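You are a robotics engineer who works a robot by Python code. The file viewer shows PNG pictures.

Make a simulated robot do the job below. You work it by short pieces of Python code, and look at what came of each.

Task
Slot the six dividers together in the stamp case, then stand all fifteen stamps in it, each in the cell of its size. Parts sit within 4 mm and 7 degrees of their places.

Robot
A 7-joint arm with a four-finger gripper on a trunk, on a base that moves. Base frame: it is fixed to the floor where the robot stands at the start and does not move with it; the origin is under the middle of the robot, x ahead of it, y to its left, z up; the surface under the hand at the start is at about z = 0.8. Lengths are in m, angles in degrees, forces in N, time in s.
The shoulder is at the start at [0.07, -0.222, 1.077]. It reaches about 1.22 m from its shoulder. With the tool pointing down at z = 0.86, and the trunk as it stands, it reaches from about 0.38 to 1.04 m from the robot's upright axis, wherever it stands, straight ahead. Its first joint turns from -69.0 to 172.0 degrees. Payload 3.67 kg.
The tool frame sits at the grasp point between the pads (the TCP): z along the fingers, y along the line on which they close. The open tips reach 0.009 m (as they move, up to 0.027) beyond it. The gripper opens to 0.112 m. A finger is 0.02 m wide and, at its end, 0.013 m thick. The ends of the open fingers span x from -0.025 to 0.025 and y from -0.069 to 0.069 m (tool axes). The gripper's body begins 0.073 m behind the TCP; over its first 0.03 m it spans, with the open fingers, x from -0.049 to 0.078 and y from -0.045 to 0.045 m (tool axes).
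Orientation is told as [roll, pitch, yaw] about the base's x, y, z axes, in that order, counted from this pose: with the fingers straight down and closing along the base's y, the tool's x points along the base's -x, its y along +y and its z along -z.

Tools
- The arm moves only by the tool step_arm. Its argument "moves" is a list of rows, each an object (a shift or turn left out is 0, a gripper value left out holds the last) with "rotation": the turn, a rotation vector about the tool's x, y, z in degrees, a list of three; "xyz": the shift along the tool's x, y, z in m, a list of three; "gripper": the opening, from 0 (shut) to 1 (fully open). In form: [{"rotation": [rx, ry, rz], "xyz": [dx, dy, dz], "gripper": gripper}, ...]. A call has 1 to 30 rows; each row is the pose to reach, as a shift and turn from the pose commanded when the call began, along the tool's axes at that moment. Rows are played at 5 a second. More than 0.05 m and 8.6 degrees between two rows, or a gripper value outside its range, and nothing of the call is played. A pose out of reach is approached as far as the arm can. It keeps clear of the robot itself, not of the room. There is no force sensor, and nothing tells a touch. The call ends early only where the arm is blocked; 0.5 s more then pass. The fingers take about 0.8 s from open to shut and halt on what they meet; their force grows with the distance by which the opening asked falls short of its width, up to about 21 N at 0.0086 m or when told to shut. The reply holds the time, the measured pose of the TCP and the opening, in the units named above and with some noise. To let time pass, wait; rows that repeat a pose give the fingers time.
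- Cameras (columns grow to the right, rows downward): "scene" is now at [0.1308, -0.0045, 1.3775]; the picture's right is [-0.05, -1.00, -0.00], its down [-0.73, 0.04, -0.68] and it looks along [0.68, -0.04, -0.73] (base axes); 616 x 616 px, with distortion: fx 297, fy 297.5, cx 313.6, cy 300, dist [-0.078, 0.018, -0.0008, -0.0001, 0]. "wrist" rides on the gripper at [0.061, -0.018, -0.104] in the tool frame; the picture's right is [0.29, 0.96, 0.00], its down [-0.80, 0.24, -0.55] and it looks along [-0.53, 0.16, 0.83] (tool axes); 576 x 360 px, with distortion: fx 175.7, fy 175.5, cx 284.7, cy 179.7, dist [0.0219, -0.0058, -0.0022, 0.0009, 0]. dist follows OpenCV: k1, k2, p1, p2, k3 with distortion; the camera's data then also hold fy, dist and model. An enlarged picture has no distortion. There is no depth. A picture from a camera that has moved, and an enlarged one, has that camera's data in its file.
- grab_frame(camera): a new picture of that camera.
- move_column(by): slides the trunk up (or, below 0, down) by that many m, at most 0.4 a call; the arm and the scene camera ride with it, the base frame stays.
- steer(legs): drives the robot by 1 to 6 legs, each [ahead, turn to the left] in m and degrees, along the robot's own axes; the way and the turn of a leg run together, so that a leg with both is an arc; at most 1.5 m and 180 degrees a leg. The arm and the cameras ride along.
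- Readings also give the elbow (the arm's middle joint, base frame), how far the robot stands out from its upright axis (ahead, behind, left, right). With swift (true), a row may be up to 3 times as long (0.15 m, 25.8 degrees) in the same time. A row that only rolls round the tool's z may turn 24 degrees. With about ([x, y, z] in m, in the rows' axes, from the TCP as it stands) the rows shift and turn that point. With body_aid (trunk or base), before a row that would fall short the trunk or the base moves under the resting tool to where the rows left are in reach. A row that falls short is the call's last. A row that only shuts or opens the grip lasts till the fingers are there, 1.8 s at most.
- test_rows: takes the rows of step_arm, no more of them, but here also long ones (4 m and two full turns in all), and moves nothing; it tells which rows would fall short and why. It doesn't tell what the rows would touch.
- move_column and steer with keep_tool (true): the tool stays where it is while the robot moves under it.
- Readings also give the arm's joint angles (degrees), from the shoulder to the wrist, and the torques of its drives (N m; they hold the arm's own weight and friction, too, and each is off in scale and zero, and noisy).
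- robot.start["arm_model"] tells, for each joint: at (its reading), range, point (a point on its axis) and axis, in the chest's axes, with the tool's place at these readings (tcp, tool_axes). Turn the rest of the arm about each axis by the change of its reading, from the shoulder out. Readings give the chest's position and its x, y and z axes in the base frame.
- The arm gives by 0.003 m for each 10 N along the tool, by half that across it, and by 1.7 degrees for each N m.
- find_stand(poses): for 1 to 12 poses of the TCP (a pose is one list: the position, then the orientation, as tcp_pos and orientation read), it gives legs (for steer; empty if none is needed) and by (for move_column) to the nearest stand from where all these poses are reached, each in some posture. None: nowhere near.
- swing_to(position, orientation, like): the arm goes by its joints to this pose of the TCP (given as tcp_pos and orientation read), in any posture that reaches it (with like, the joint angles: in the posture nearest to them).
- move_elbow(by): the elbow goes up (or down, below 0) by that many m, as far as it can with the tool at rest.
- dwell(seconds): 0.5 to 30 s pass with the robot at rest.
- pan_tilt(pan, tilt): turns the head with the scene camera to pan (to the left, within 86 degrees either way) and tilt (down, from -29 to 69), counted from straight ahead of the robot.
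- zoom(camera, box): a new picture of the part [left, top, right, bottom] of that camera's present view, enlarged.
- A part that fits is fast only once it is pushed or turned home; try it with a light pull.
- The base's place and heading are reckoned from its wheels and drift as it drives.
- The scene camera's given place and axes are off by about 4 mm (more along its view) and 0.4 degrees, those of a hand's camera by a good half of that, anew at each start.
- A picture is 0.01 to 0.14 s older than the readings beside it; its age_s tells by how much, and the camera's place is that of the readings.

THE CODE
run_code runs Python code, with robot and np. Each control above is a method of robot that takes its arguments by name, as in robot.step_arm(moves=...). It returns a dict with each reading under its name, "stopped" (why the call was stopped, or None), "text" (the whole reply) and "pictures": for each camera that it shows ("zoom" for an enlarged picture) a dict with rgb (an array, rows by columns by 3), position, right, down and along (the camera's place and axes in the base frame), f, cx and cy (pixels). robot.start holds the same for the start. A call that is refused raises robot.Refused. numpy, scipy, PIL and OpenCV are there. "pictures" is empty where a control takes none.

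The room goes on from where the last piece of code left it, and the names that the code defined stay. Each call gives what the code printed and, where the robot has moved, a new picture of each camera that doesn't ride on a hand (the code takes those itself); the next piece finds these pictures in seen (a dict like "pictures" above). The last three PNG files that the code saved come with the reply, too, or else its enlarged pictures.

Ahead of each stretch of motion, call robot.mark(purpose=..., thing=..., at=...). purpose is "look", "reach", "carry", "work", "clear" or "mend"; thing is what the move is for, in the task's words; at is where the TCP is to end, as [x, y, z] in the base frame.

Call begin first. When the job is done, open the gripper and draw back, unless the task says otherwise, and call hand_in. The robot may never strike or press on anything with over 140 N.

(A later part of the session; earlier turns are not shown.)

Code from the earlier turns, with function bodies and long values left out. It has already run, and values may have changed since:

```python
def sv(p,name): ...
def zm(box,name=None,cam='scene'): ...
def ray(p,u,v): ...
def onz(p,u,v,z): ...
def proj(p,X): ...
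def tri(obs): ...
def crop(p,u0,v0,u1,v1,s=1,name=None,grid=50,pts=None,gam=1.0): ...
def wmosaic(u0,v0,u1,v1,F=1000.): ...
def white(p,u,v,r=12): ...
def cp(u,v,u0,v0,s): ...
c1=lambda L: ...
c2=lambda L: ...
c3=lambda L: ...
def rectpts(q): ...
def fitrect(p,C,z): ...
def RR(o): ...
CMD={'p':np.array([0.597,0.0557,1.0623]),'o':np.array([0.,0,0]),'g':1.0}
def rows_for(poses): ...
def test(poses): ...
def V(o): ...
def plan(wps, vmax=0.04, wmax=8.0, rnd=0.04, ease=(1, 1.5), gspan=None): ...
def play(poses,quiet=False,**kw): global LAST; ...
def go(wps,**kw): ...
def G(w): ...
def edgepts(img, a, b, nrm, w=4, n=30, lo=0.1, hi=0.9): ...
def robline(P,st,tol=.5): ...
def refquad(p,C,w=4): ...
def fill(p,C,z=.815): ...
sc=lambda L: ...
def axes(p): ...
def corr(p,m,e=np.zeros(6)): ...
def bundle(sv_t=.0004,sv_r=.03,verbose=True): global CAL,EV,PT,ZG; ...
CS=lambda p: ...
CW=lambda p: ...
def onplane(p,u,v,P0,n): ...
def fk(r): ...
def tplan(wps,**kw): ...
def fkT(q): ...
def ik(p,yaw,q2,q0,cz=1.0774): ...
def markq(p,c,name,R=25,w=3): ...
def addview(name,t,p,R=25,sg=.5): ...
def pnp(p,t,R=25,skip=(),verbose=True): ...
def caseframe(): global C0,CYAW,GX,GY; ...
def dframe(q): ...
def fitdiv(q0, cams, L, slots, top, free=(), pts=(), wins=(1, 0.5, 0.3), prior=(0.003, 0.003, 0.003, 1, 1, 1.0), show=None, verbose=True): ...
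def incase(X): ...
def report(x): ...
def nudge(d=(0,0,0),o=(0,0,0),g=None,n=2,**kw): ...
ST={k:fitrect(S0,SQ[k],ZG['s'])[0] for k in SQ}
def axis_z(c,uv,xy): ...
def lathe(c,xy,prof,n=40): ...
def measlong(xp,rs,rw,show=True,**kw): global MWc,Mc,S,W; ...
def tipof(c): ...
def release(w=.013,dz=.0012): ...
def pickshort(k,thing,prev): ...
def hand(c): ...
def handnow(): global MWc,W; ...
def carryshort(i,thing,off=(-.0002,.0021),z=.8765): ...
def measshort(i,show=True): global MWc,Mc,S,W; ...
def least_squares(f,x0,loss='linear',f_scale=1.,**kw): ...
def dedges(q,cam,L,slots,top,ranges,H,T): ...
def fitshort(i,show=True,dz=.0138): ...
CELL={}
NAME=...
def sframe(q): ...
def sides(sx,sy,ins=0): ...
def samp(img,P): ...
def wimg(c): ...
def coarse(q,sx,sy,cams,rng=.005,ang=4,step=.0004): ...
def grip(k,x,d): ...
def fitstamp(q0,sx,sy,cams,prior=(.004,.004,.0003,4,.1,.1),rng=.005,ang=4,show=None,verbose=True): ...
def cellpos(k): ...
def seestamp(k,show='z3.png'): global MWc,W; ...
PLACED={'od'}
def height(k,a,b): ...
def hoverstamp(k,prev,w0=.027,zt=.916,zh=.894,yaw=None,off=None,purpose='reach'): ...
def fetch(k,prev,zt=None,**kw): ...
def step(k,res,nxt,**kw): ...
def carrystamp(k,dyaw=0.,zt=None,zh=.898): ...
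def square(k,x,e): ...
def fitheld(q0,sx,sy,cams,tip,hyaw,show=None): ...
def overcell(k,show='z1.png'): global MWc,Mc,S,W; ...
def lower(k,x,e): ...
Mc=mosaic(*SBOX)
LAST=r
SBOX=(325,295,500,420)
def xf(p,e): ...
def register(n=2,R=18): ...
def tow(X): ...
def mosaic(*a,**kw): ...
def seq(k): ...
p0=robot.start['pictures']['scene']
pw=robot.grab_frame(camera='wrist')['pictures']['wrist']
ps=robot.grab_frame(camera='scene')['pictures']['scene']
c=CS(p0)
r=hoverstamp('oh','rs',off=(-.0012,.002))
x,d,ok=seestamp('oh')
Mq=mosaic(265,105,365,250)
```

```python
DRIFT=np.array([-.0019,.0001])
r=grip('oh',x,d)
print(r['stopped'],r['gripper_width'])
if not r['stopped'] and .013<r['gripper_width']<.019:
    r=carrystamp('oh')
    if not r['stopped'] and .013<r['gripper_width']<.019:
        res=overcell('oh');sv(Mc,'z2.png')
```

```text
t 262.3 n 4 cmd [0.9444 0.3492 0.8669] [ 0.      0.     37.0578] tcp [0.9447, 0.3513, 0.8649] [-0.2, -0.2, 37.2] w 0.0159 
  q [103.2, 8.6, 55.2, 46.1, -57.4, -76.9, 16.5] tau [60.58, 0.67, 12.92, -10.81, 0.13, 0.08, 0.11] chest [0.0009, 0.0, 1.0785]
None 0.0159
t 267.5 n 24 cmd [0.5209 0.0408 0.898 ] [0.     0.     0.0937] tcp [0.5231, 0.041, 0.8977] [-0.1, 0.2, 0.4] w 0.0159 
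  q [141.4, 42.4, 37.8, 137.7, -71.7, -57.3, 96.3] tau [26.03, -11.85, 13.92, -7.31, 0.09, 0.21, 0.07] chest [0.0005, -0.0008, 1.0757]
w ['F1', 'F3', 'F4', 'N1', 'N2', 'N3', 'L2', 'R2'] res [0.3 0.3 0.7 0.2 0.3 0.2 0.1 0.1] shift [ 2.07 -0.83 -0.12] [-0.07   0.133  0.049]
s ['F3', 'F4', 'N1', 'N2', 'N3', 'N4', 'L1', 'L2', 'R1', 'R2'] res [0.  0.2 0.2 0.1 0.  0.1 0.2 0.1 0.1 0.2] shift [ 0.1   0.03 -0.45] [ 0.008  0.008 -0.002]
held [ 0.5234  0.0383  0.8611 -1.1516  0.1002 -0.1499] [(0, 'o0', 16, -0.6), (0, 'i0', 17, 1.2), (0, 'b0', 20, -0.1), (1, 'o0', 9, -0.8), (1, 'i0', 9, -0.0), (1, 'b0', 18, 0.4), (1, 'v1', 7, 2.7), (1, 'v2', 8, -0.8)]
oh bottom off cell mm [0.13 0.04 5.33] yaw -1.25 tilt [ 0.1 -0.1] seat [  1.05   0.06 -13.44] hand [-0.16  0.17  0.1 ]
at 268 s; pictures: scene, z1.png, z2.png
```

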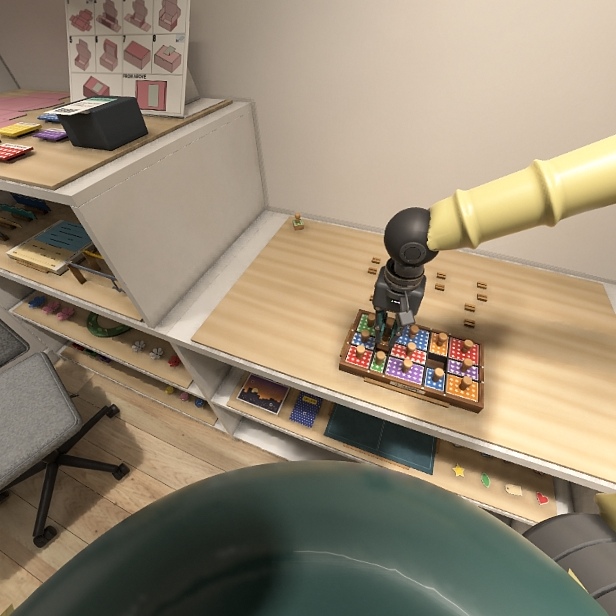

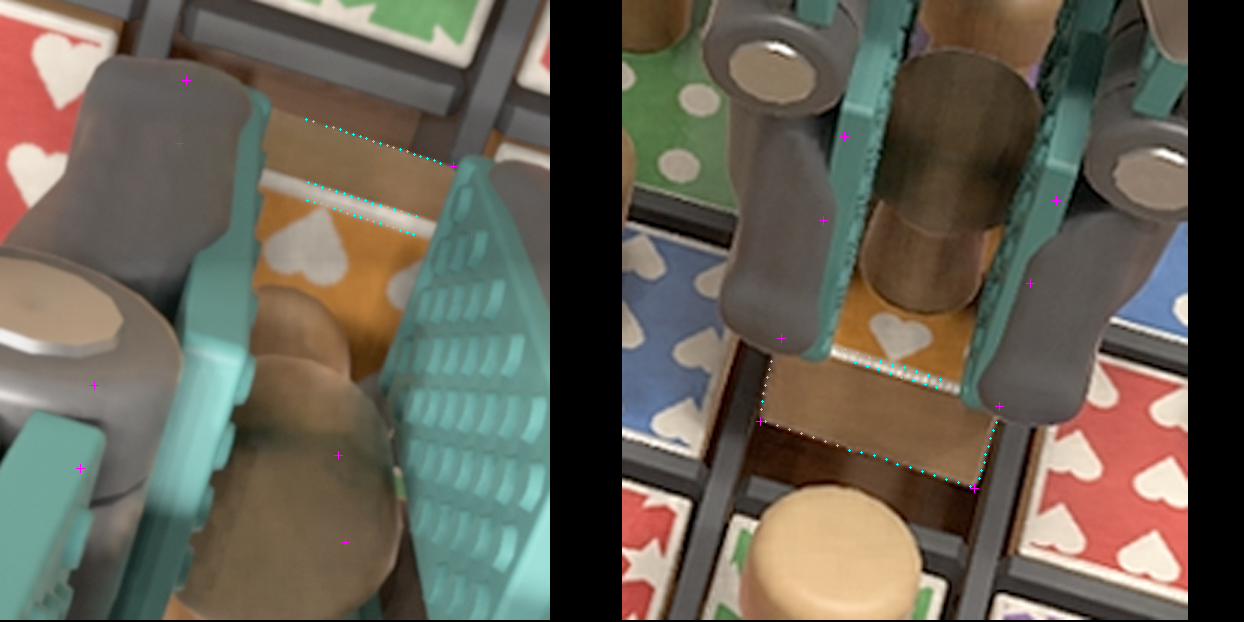

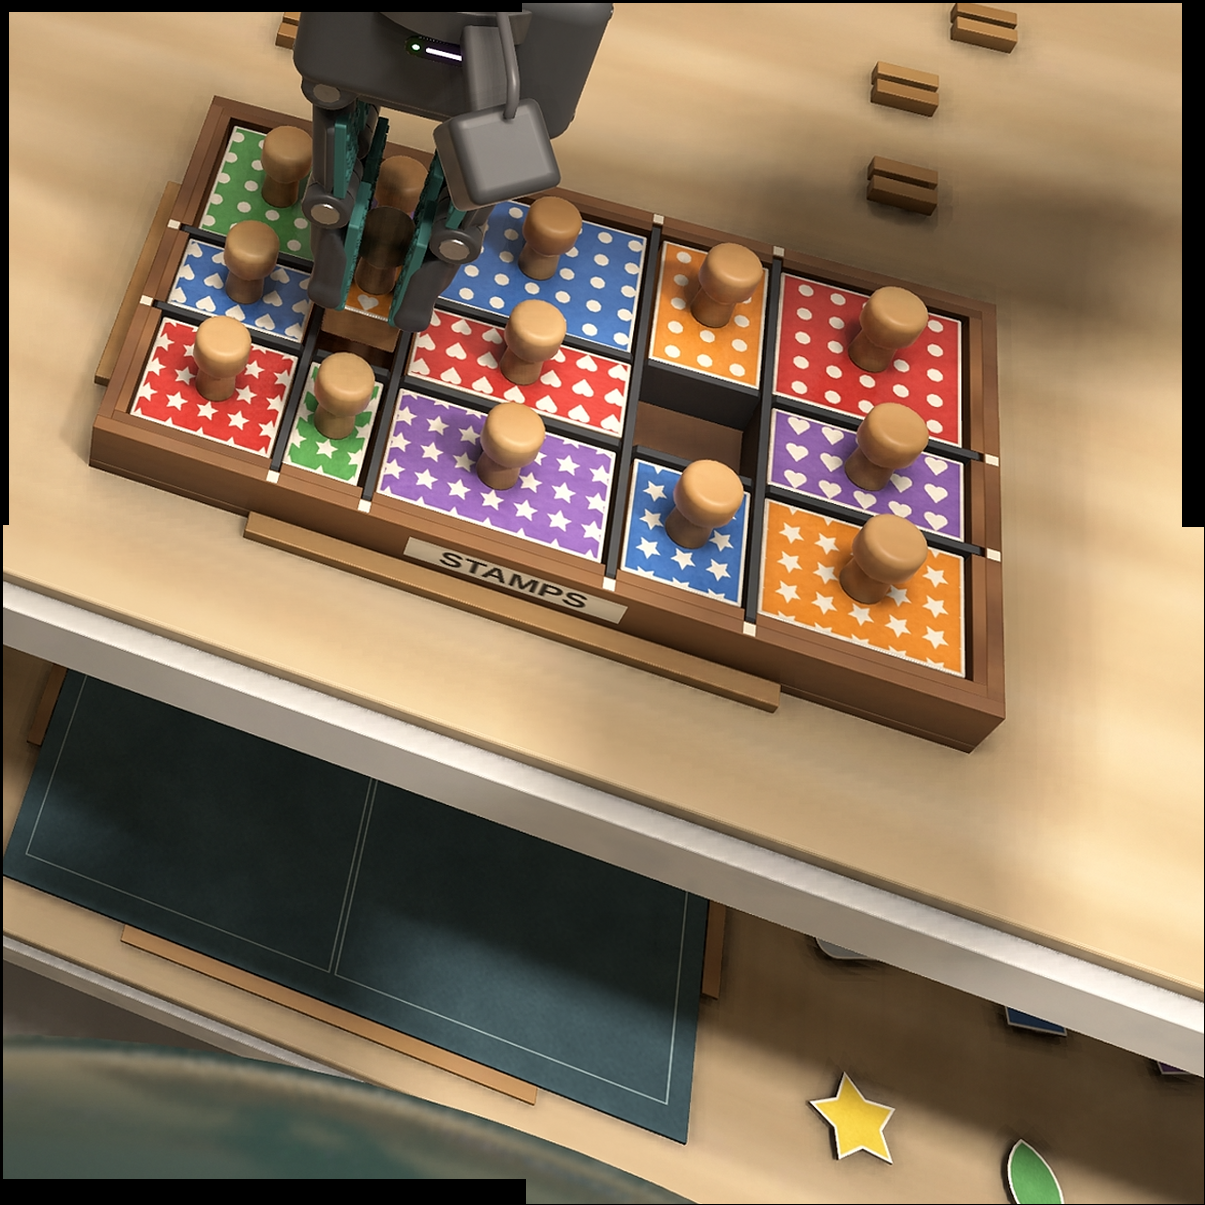

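```python
left=lower('oh',*res)
print(LAST['stopped'],LAST['gripper_width'],left)
sv(mosaic(*SBOX),'z2.png')
```

```text
t 269.1 n 6 cmd [0.5208 0.0408 0.8702] [0.     0.     1.2144] tcp [0.5246, 0.0422, 0.8704] [-0.2, 0.1, 1.5] w 0.0159 
  q [138.9, 41.5, 36.5, 137.9, -75.2, -55.0, 97.3] tau [27.82, -10.91, 14.16, -6.45, -0.02, 0.21, 0.01] chest [0.0014, -0.0002, 1.0754]
w ['F1', 'F3', 'N1', 'N2', 'L1', 'L2'] res [0.2 0.2 0.1 0.1 0.8 0.1] shift [ 1.63 -1.05  0.36] [ 0.056  0.001 -0.   ]
tip [-6.8352 66.8162 11.3562] hand [-0.0176  0.1268  1.1116]
above the floor mm 0.11 off cell [ 0.2779 -0.052 ]
None 0.0159 0.00011494108084808899
at 269 s; pictures: scene, z2.png
```

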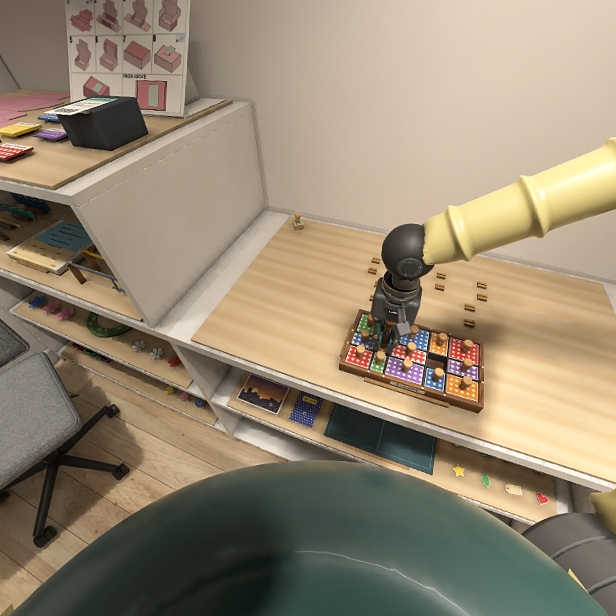

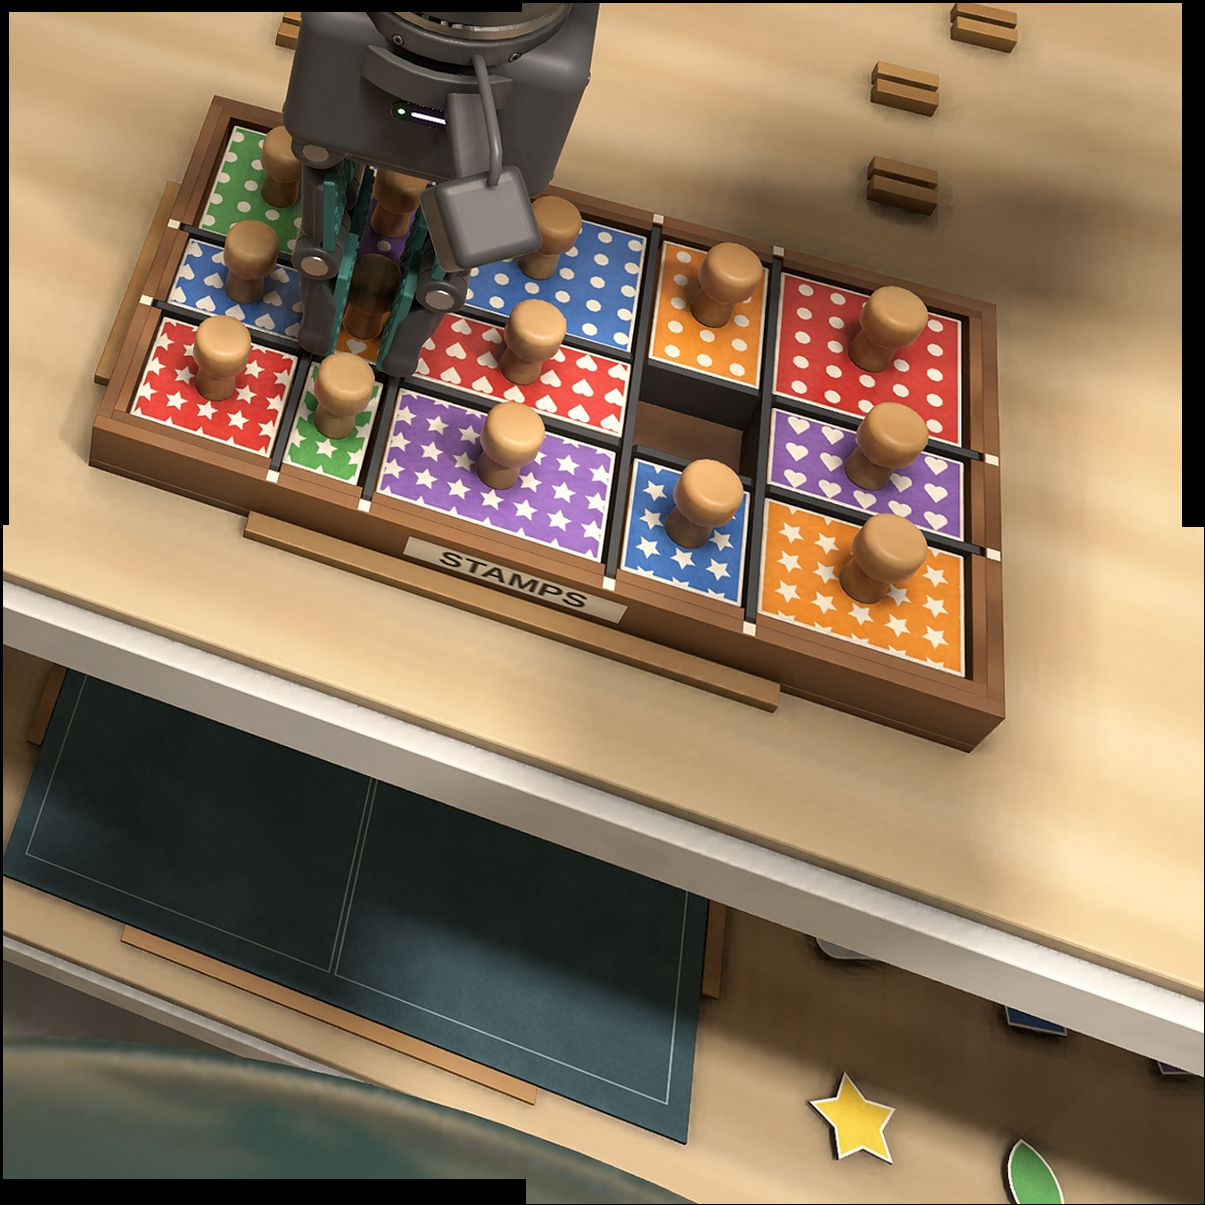

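```python
t=test([([*CMD['p'][:2],.916],0)]+seq('gh'));print(t)
if t.startswith('every row'):
    r=hoverstamp('gh','oh',off=(-.0022,.0008))
    print(r['stopped'])
    x,d,ok=seestamp('gh');print(ok)
    Mq=mosaic(245,105,345,250);sv(Mq,'z2.png')
```

```text
every row is in reach
t 274.3 n 18 cmd [0.9219 0.4157 0.894 ] [  0.   0. -56.] tcp [0.9218, 0.4206, 0.8932] [-0.3, -0.3, -55.5] w 0.0338 
  q [104.6, -1.0, 46.6, 36.7, -45.7, -78.9, 106.7] tau [60.93, 3.93, 10.25, -13.65, -0.07, 0.13, 0.1] chest [0.0003, -0.0008, 1.0779]
None
stamp [  0.9241   0.413    0.83   -55.9858  -0.0341   0.0003] score 24.7 sd [0.0001 0.     0.0003 0.0964 0.0692 0.0694] [(0, 0, 33, -0.7), (0, 1, 11, 0.3), (0, 3, 37, -0.4), (0, 0, 24, 0.8), (0, 1, 12, 0.2), (0, 3, 38, 0.3)]
gh vs scene [-0.854  -1.0523] 0.01 from seat [ 0.7809 -1.3336] hand [ -0.2299  -0.2826 -55.8173]
True
at 274 s; pictures: scene, z3.png, z2.png
```

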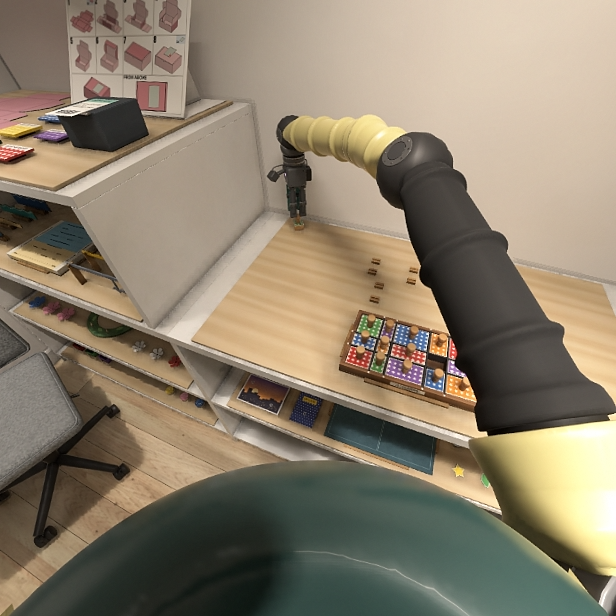

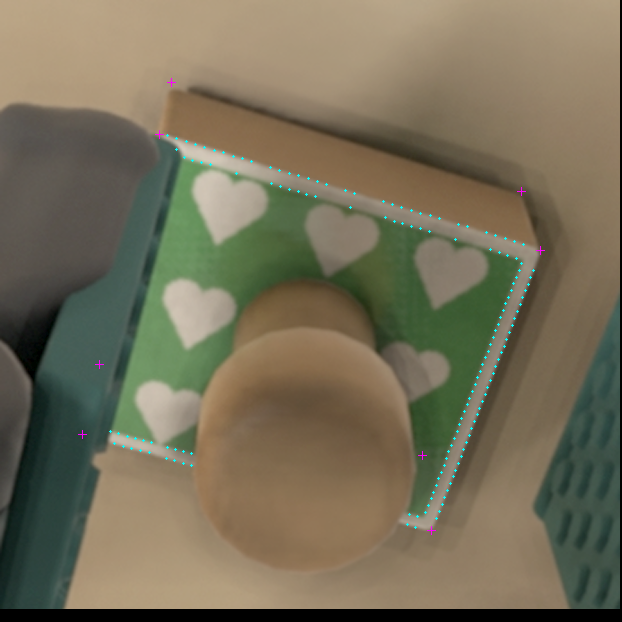

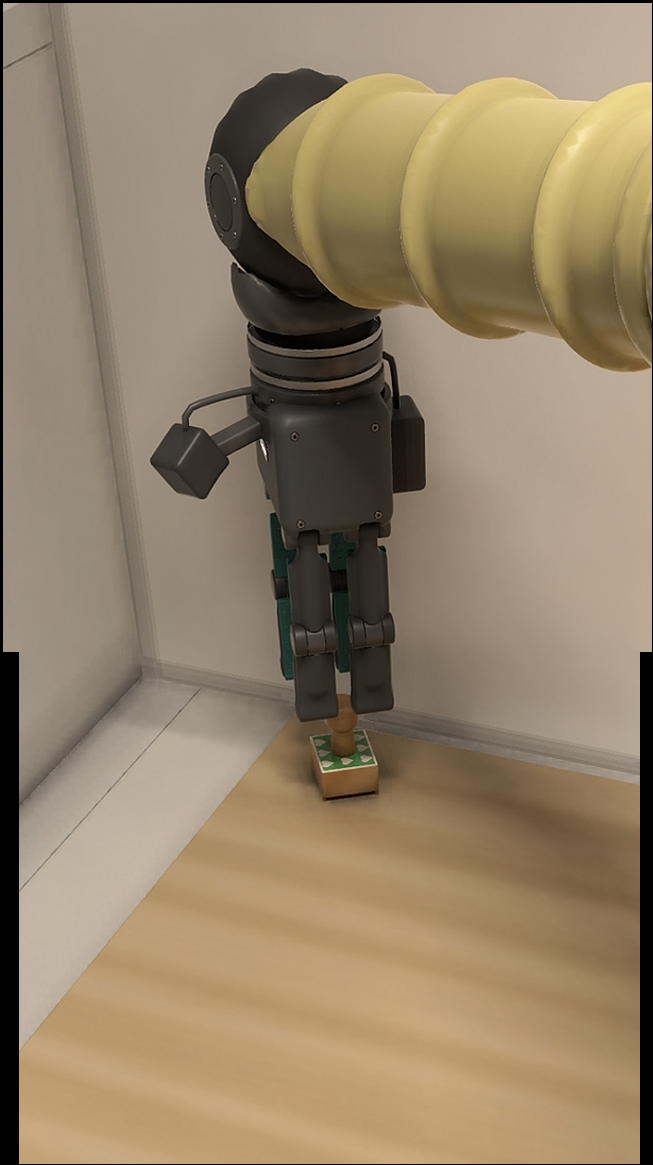

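```python
r=grip('gh',x,d)
print(r['stopped'],r['gripper_width'])
if not r['stopped'] and .013<r['gripper_width']<.019:
    c=cellpos('gh')[:2]
    t=test([([*CMD['p'][:2],.932],CMD['o']),([*c,.932],0),([*c,.898],0),([*c,.868],0)]);print(t)
    if t.startswith('every row'):
        r=carrystamp('gh')
        if not r['stopped'] and .013<r['gripper_width']<.019:
            res=overcell('gh');sv(Mc,'z2.png')
```

```text
t 275.6 n 4 cmd [0.9227 0.4144 0.8676] [  0.       0.     -56.1685] tcp [0.9243, 0.4181, 0.8677] [-0.3, -0.3, -55.9] w 0.0156 
  q [103.3, -1.0, 45.6, 36.9, -45.5, -77.2, 107.1] tau [60.26, 2.39, 10.13, -13.88, 0.13, -0.01, 0.12] chest [0.0004, -0.0008, 1.0779]
None 0.0156
every row is in reach
t 281.7 n 28 cmd [ 0.5211 -0.0746  0.898 ] [0.     0.     0.0937] tcp [0.5245, -0.0745, 0.8974] [-0.1, -0.2, 0.1] w 0.0156 
  q [152.6, 60.3, 26.4, 143.5, -77.3, -66.9, 88.5] tau [18.59, -21.61, 14.57, -5.3, 0.14, 0.18, 0.05] chest [0.0008, 0.0002, 1.075]
w ['F3', 'N1', 'N2', 'N3', 'N4', 'L2', 'R1', 'R2'] res [0.3 0.1 0.1 0.2 0.4 0.5 0.1 0.3] shift [ 3.07 -2.01 -0.19] [ 0.055 -0.061 -0.007]
s ['F1', 'F2', 'F3', 'F4', 'N1', 'N2', 'N3', 'N4', 'L1', 'L2', 'R1', 'R2'] res [0.2 0.1 0.1 0.3 0.3 0.1 0.1 0.1 0.  0.1 0.2 0.3] shift [-0.03 -0.17  0.01] [ 0.003  0.001 -0.013]
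held [ 0.5234 -0.0784  0.8598  0.1261 -0.0509 -0.0016] [(0, 'o0', 12, -0.1), (0, 'i0', 10, 1.6), (0, 'b0', 14, -0.5), (1, 'o0', 9, -0.6), (1, 'i0', 9, 0.2), (1, 'b0', 30, 0.1), (1, 'v2', 7, 0.0)]
gh bottom off cell mm [-0.02 -0.42  4.  ] yaw 0.03 tilt [-0.1 -0. ] seat [  0.63   0.09 -14.9 ] hand [-0.06 -0.16 -0.26]
at 282 s; pictures: scene, z1.png, z2.png
```

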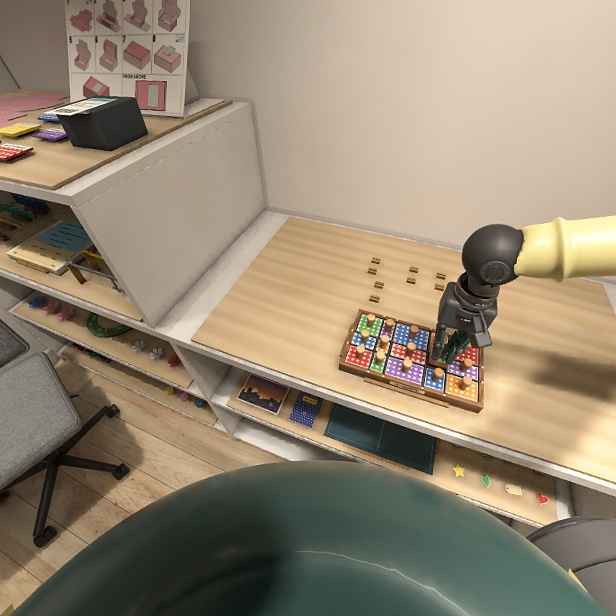

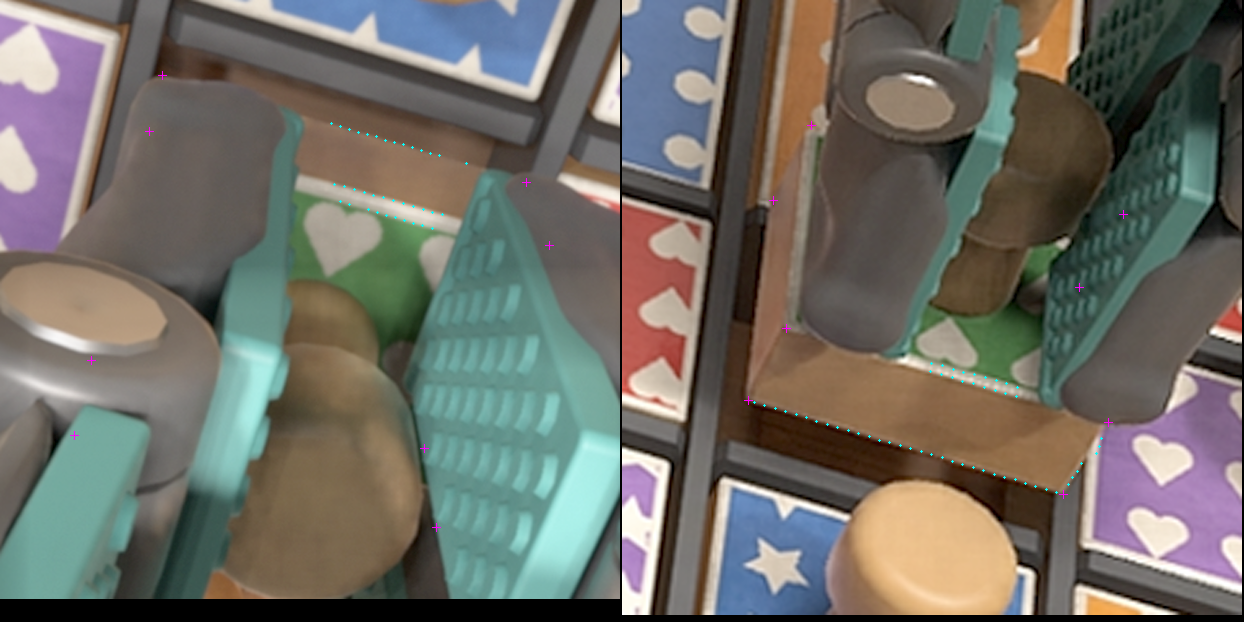

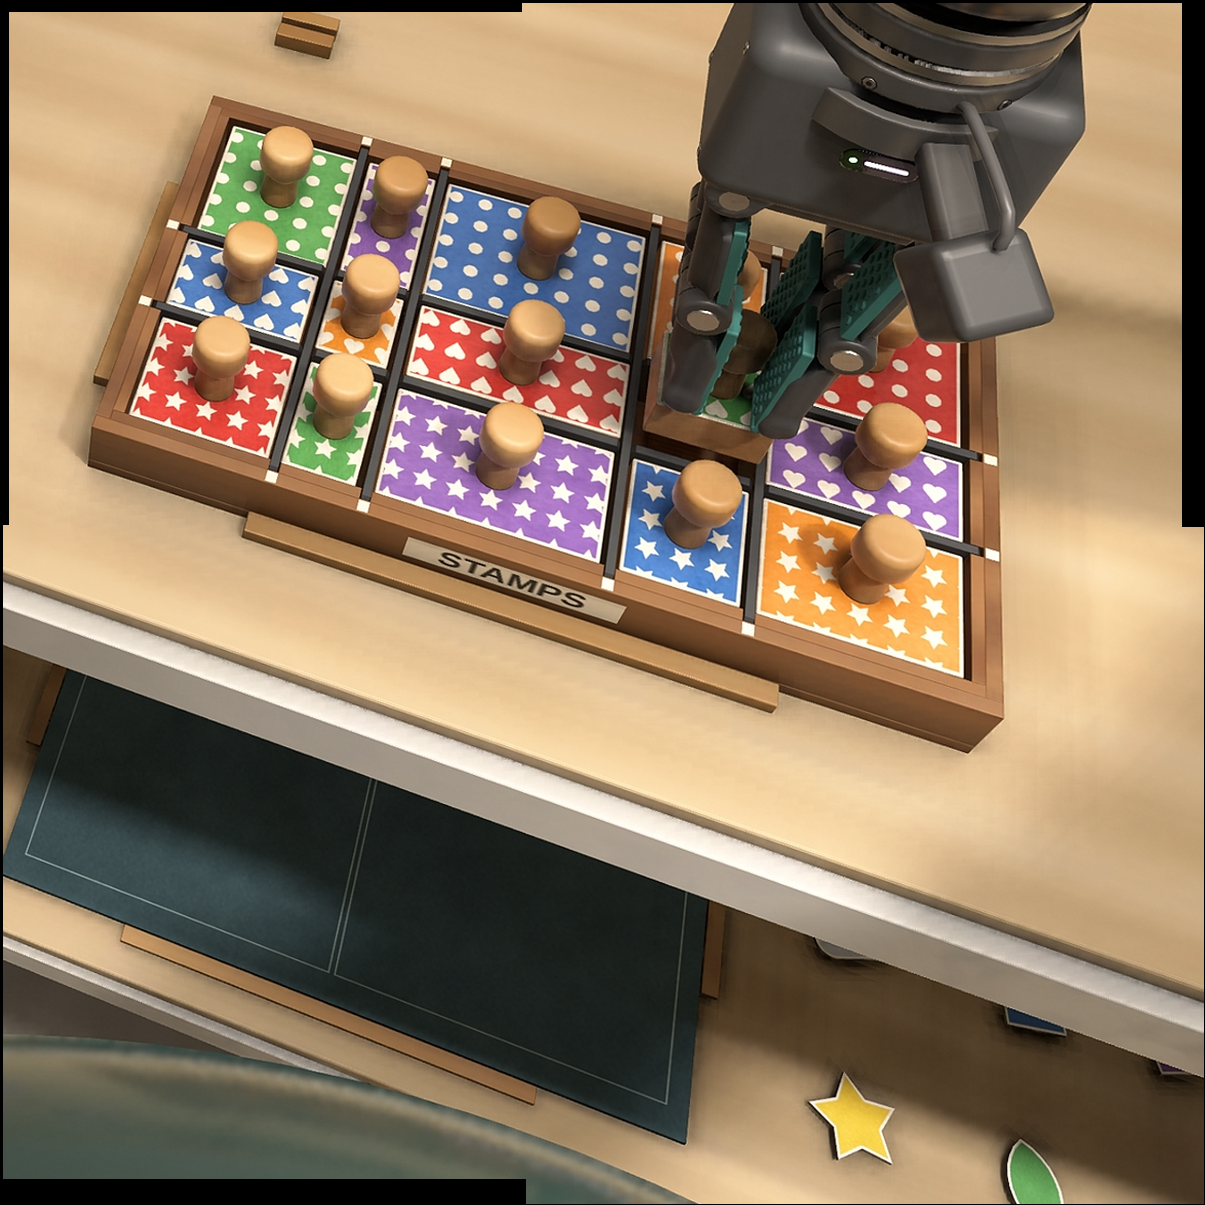

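```python
left=lower('gh',*res)
print(LAST['stopped'],LAST['gripper_width'],left)
sv(mosaic(*SBOX),'z2.png')
print(test([([*CMD['p'][:2],.916],0),([.56,-.075,.97],0),([.60,-.075,1.02],0)]))
```

```text
t 283.0 n 6 cmd [ 0.5211 -0.0743  0.8715] [0.     0.     0.0937] tcp [0.525, -0.073, 0.8733] [-0.1, -0.2, 0.1] w 0.0156 
  q [149.0, 59.7, 25.8, 143.6, -81.2, -64.6, 90.3] tau [18.05, -20.95, 13.95, -4.0, -0.06, 0.43, 0.09] chest [0.001, -0.001, 1.0764]
w ['F3', 'N1', 'N2', 'N3', 'N4', 'L2', 'R1', 'R2'] res [0.2 0.1 0.3 0.2 0.1 0.2 0.2 0.2] shift [ 1.74 -1.14  1.08] [-0.025 -0.105  0.087]
tip [ -6.7073 -47.8541  13.562 ] hand [-0.1259 -0.1828 -0.2856]
above the floor mm 0.87 off cell [0.4058 1.4652]
None 0.0156 0.0008664235716738834
every row is in reach
at 283 s; pictures: scene, z2.png
```

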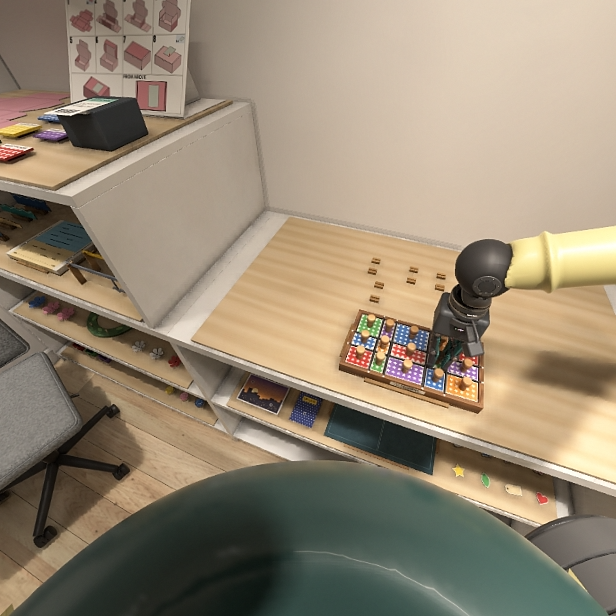

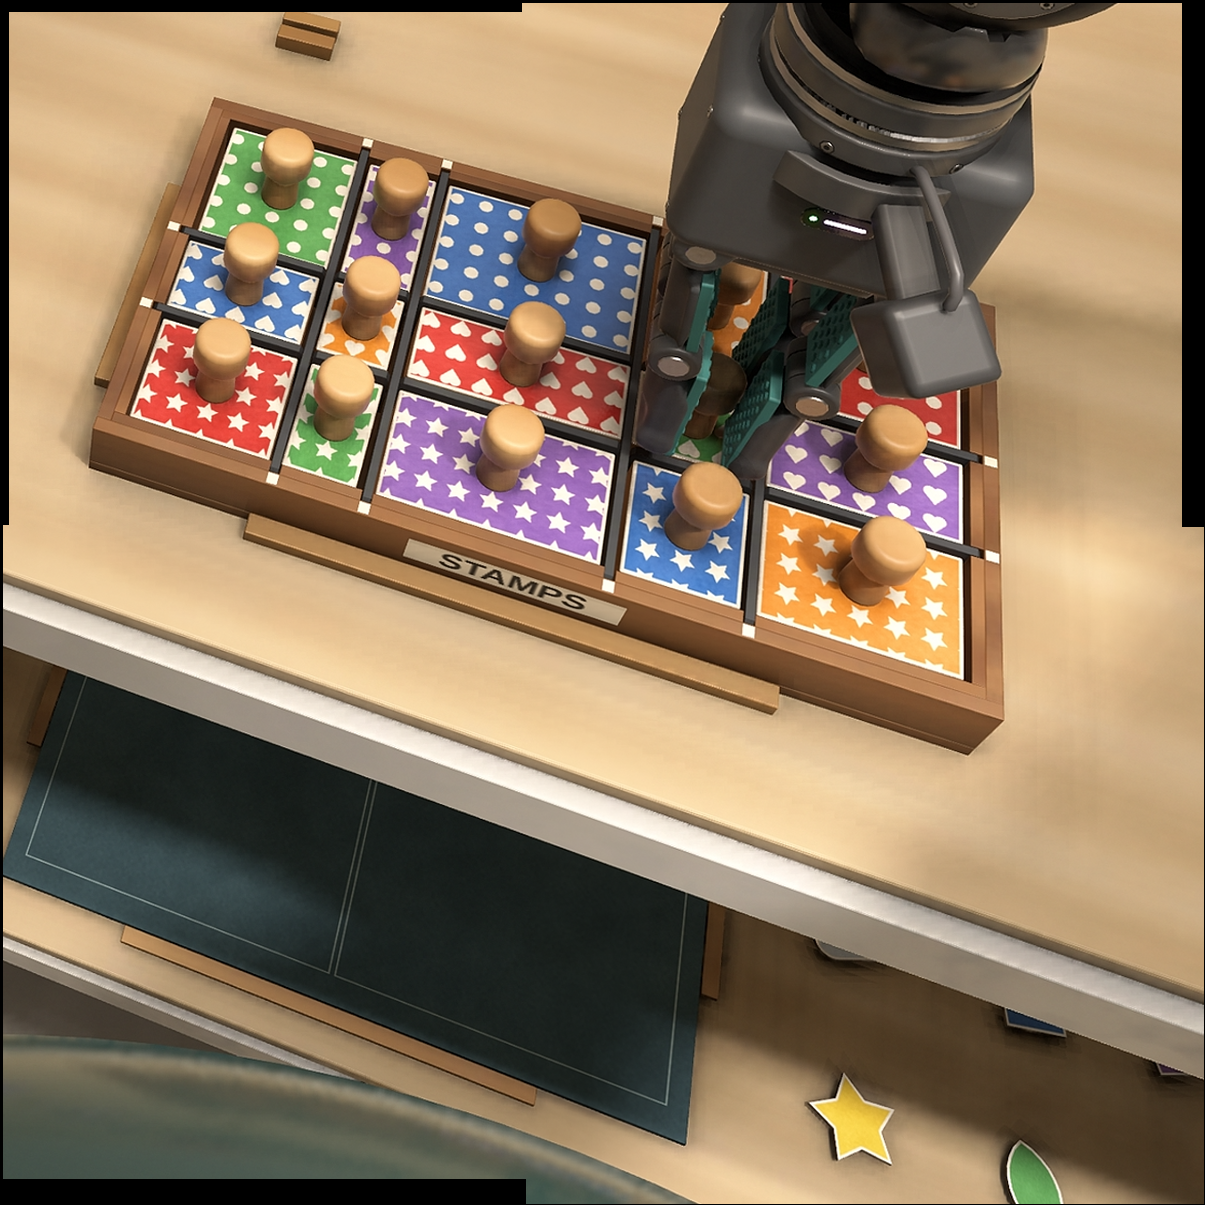

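```python
p0,o0=CMD['p'].copy(),CMD['o'].copy()
robot.mark(purpose='clear',thing=NAME['gh']+' stamp',at=[.60,-.07,1.02]);PLACED.add('gh')
play([(p0,o0,G(.027))],quiet=True)
r=go([([*p0[:2],.93],o0,G(.027)),([.60,-.07,1.02],o0,1.)],rnd=.02)
print(r['stopped'])
Mc=mosaic(*SBOX);S=pnp(Mc,'s');sv(Mc,'z1.png')
MWc=wmosaic(130,0,480,230);W=pnp(MWc,'w');sv(MWc,'z2.png')
```

```text
t 285.5 n 7 cmd [ 0.6  -0.07  1.02] [0.     0.     0.0937] tcp [0.6034, -0.0686, 1.0209] [-0.2, -0.1, 0.5] w 0.1113 
  q [155.7, 60.9, 36.3, 130.1, -64.2, -79.9, 76.1] tau [19.82, -23.31, 16.25, -9.04, -0.12, 0.2, 0.1] chest [0.0003, -0.0006, 1.0758]
None
s ['F1', 'F2', 'F3', 'F4', 'N1', 'N2', 'N3', 'N4', 'L1', 'L2', 'R1', 'R2'] res [0.1 0.1 0.1 0.2 0.2 0.1 0.1 0.1 0.1 0.  0.2 0.3] shift [-0.05 -0.11  0.03] [ 0.002 -0.001 -0.013]
w ['F1', 'F2', 'F3', 'F4', 'N1', 'N2', 'L1', 'L2', 'R1', 'R2'] res [0.1 0.2 0.4 0.3 0.1 0.  0.2 0.3 0.4 0.1] shift [ 1.99 -0.44 -0.25] [ 0.019  0.021 -0.007]
at 285 s; pictures: scene, z1.png
```

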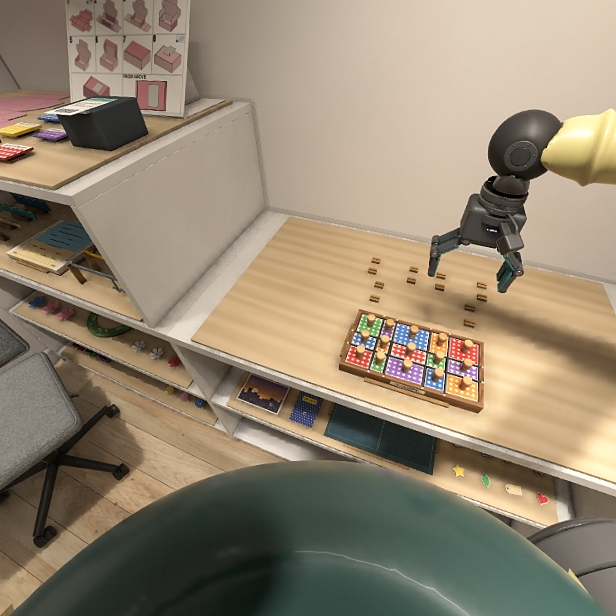

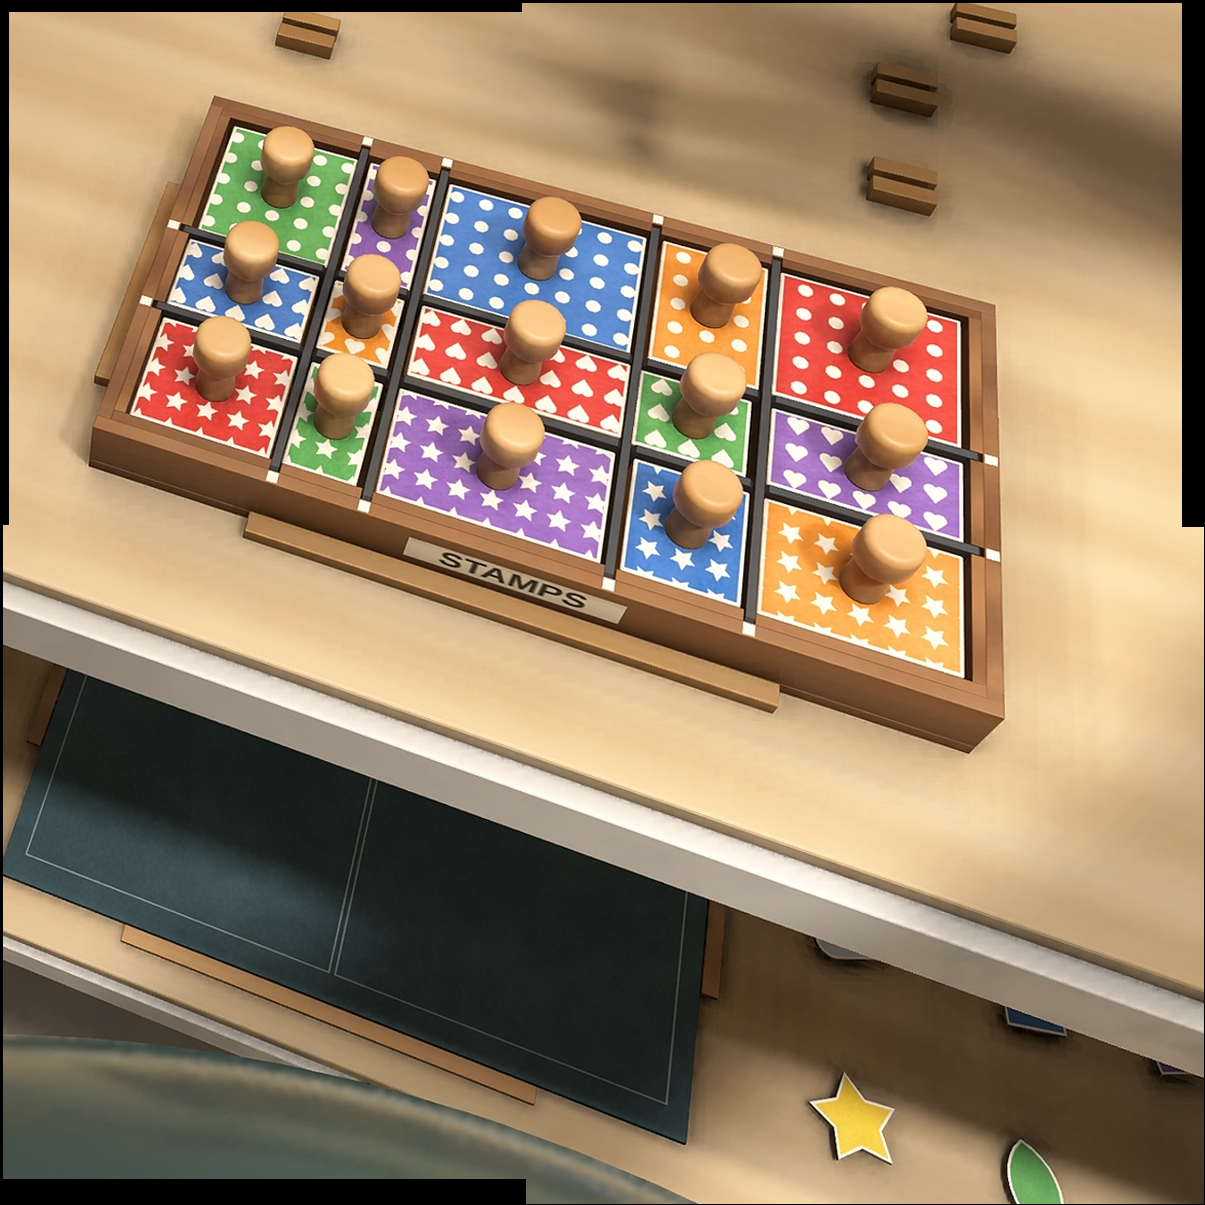

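```python
for k in CELL:
    c=CELL[k];cp=cellpos(k)
    try:
        xx,sd=fitstamp([cp[0],cp[1],cp[2]-.002,CYAW,0,0],c['sx'],c['sy'],[W,S],prior=(.003,.003,.004,4,2,2),show=None,rng=.0015,verbose=False)
        e=incase(xx[:3])-c['c']
        print(k,'off mm',(e*1e3).round(1),'yaw',round(xx[3]-CYAW,1),'tilt',xx[4:].round(1))
    except Exception as ex: print(k,'err',ex)
H_,W_=MWc['rgb'].shape[:2];print(H_,W_)
crop(MWc,0,0,W_,H_,min(1,1400/W_),'z2.png',grid=0)
```

```text
gh off mm [ 0.3  1.3 -2.2] yaw 0.3 tilt [-0.3 -0.1]
rs off mm [ 0.2 -0.  -2.4] yaw 0.0 tilt [ 0.5 -0.2]
rd off mm [ 0.2  0.8 -2.3] yaw -0.1 tilt [0.3 0.5]
bd off mm [-0.6  0.  -2. ] yaw -0.2 tilt [ 0.9 -0. ]
ph off mm [ 0.1  0.3 -2.2] yaw 0.0 tilt [0.1 0.5]
pd off mm [-0.6 -0.5 -2.1] yaw 0.0 tilt [ 0.8 -0. ]
ps off mm [ 0.3  0.3 -2.4] yaw 0.0 tilt [ 0.7 -0. ]
gs off mm [ 0.1  0.9 -2.2] yaw -0.9 tilt [0.2 0.3]
rh off mm [ 0.8 -0.7 -2.2] yaw 0.2 tilt [-0.5  0. ]
os off mm [ 0.2  0.6 -1.8] yaw 0.4 tilt [0.5 0.6]
gd off mm [-0.7 -1.2 -2. ] yaw -0.2 tilt [ 1.1 -0.4]
od off mm [ 0.1 -0.5 -2.1] yaw -0.1 tilt [ 0.3 -0.5]
bs off mm [ 0.4 -0.4 -2.2] yaw -0.2 tilt [ 0.8 -0.3]
bh off mm [ 0.3  0.5 -2.2] yaw -0.3 tilt [-0.1 -0.1]
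oh off mm [ 0.6  0.4 -2.2] yaw -0.6 tilt [-0.4  0. ]
1414 2336
at 285 s; pictures: z2.png
```

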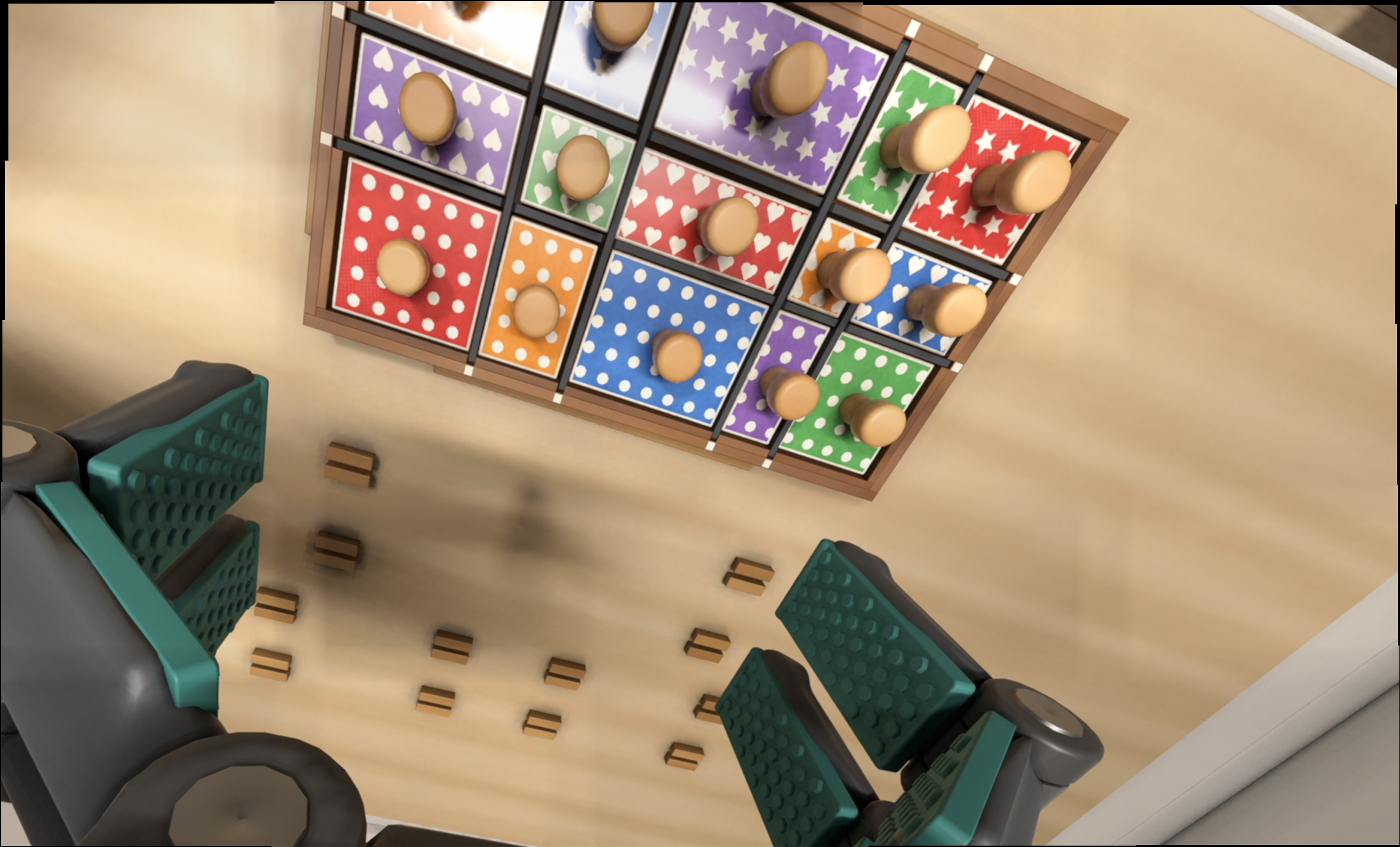

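Request:
hand_in()

```text
Handed in.
```

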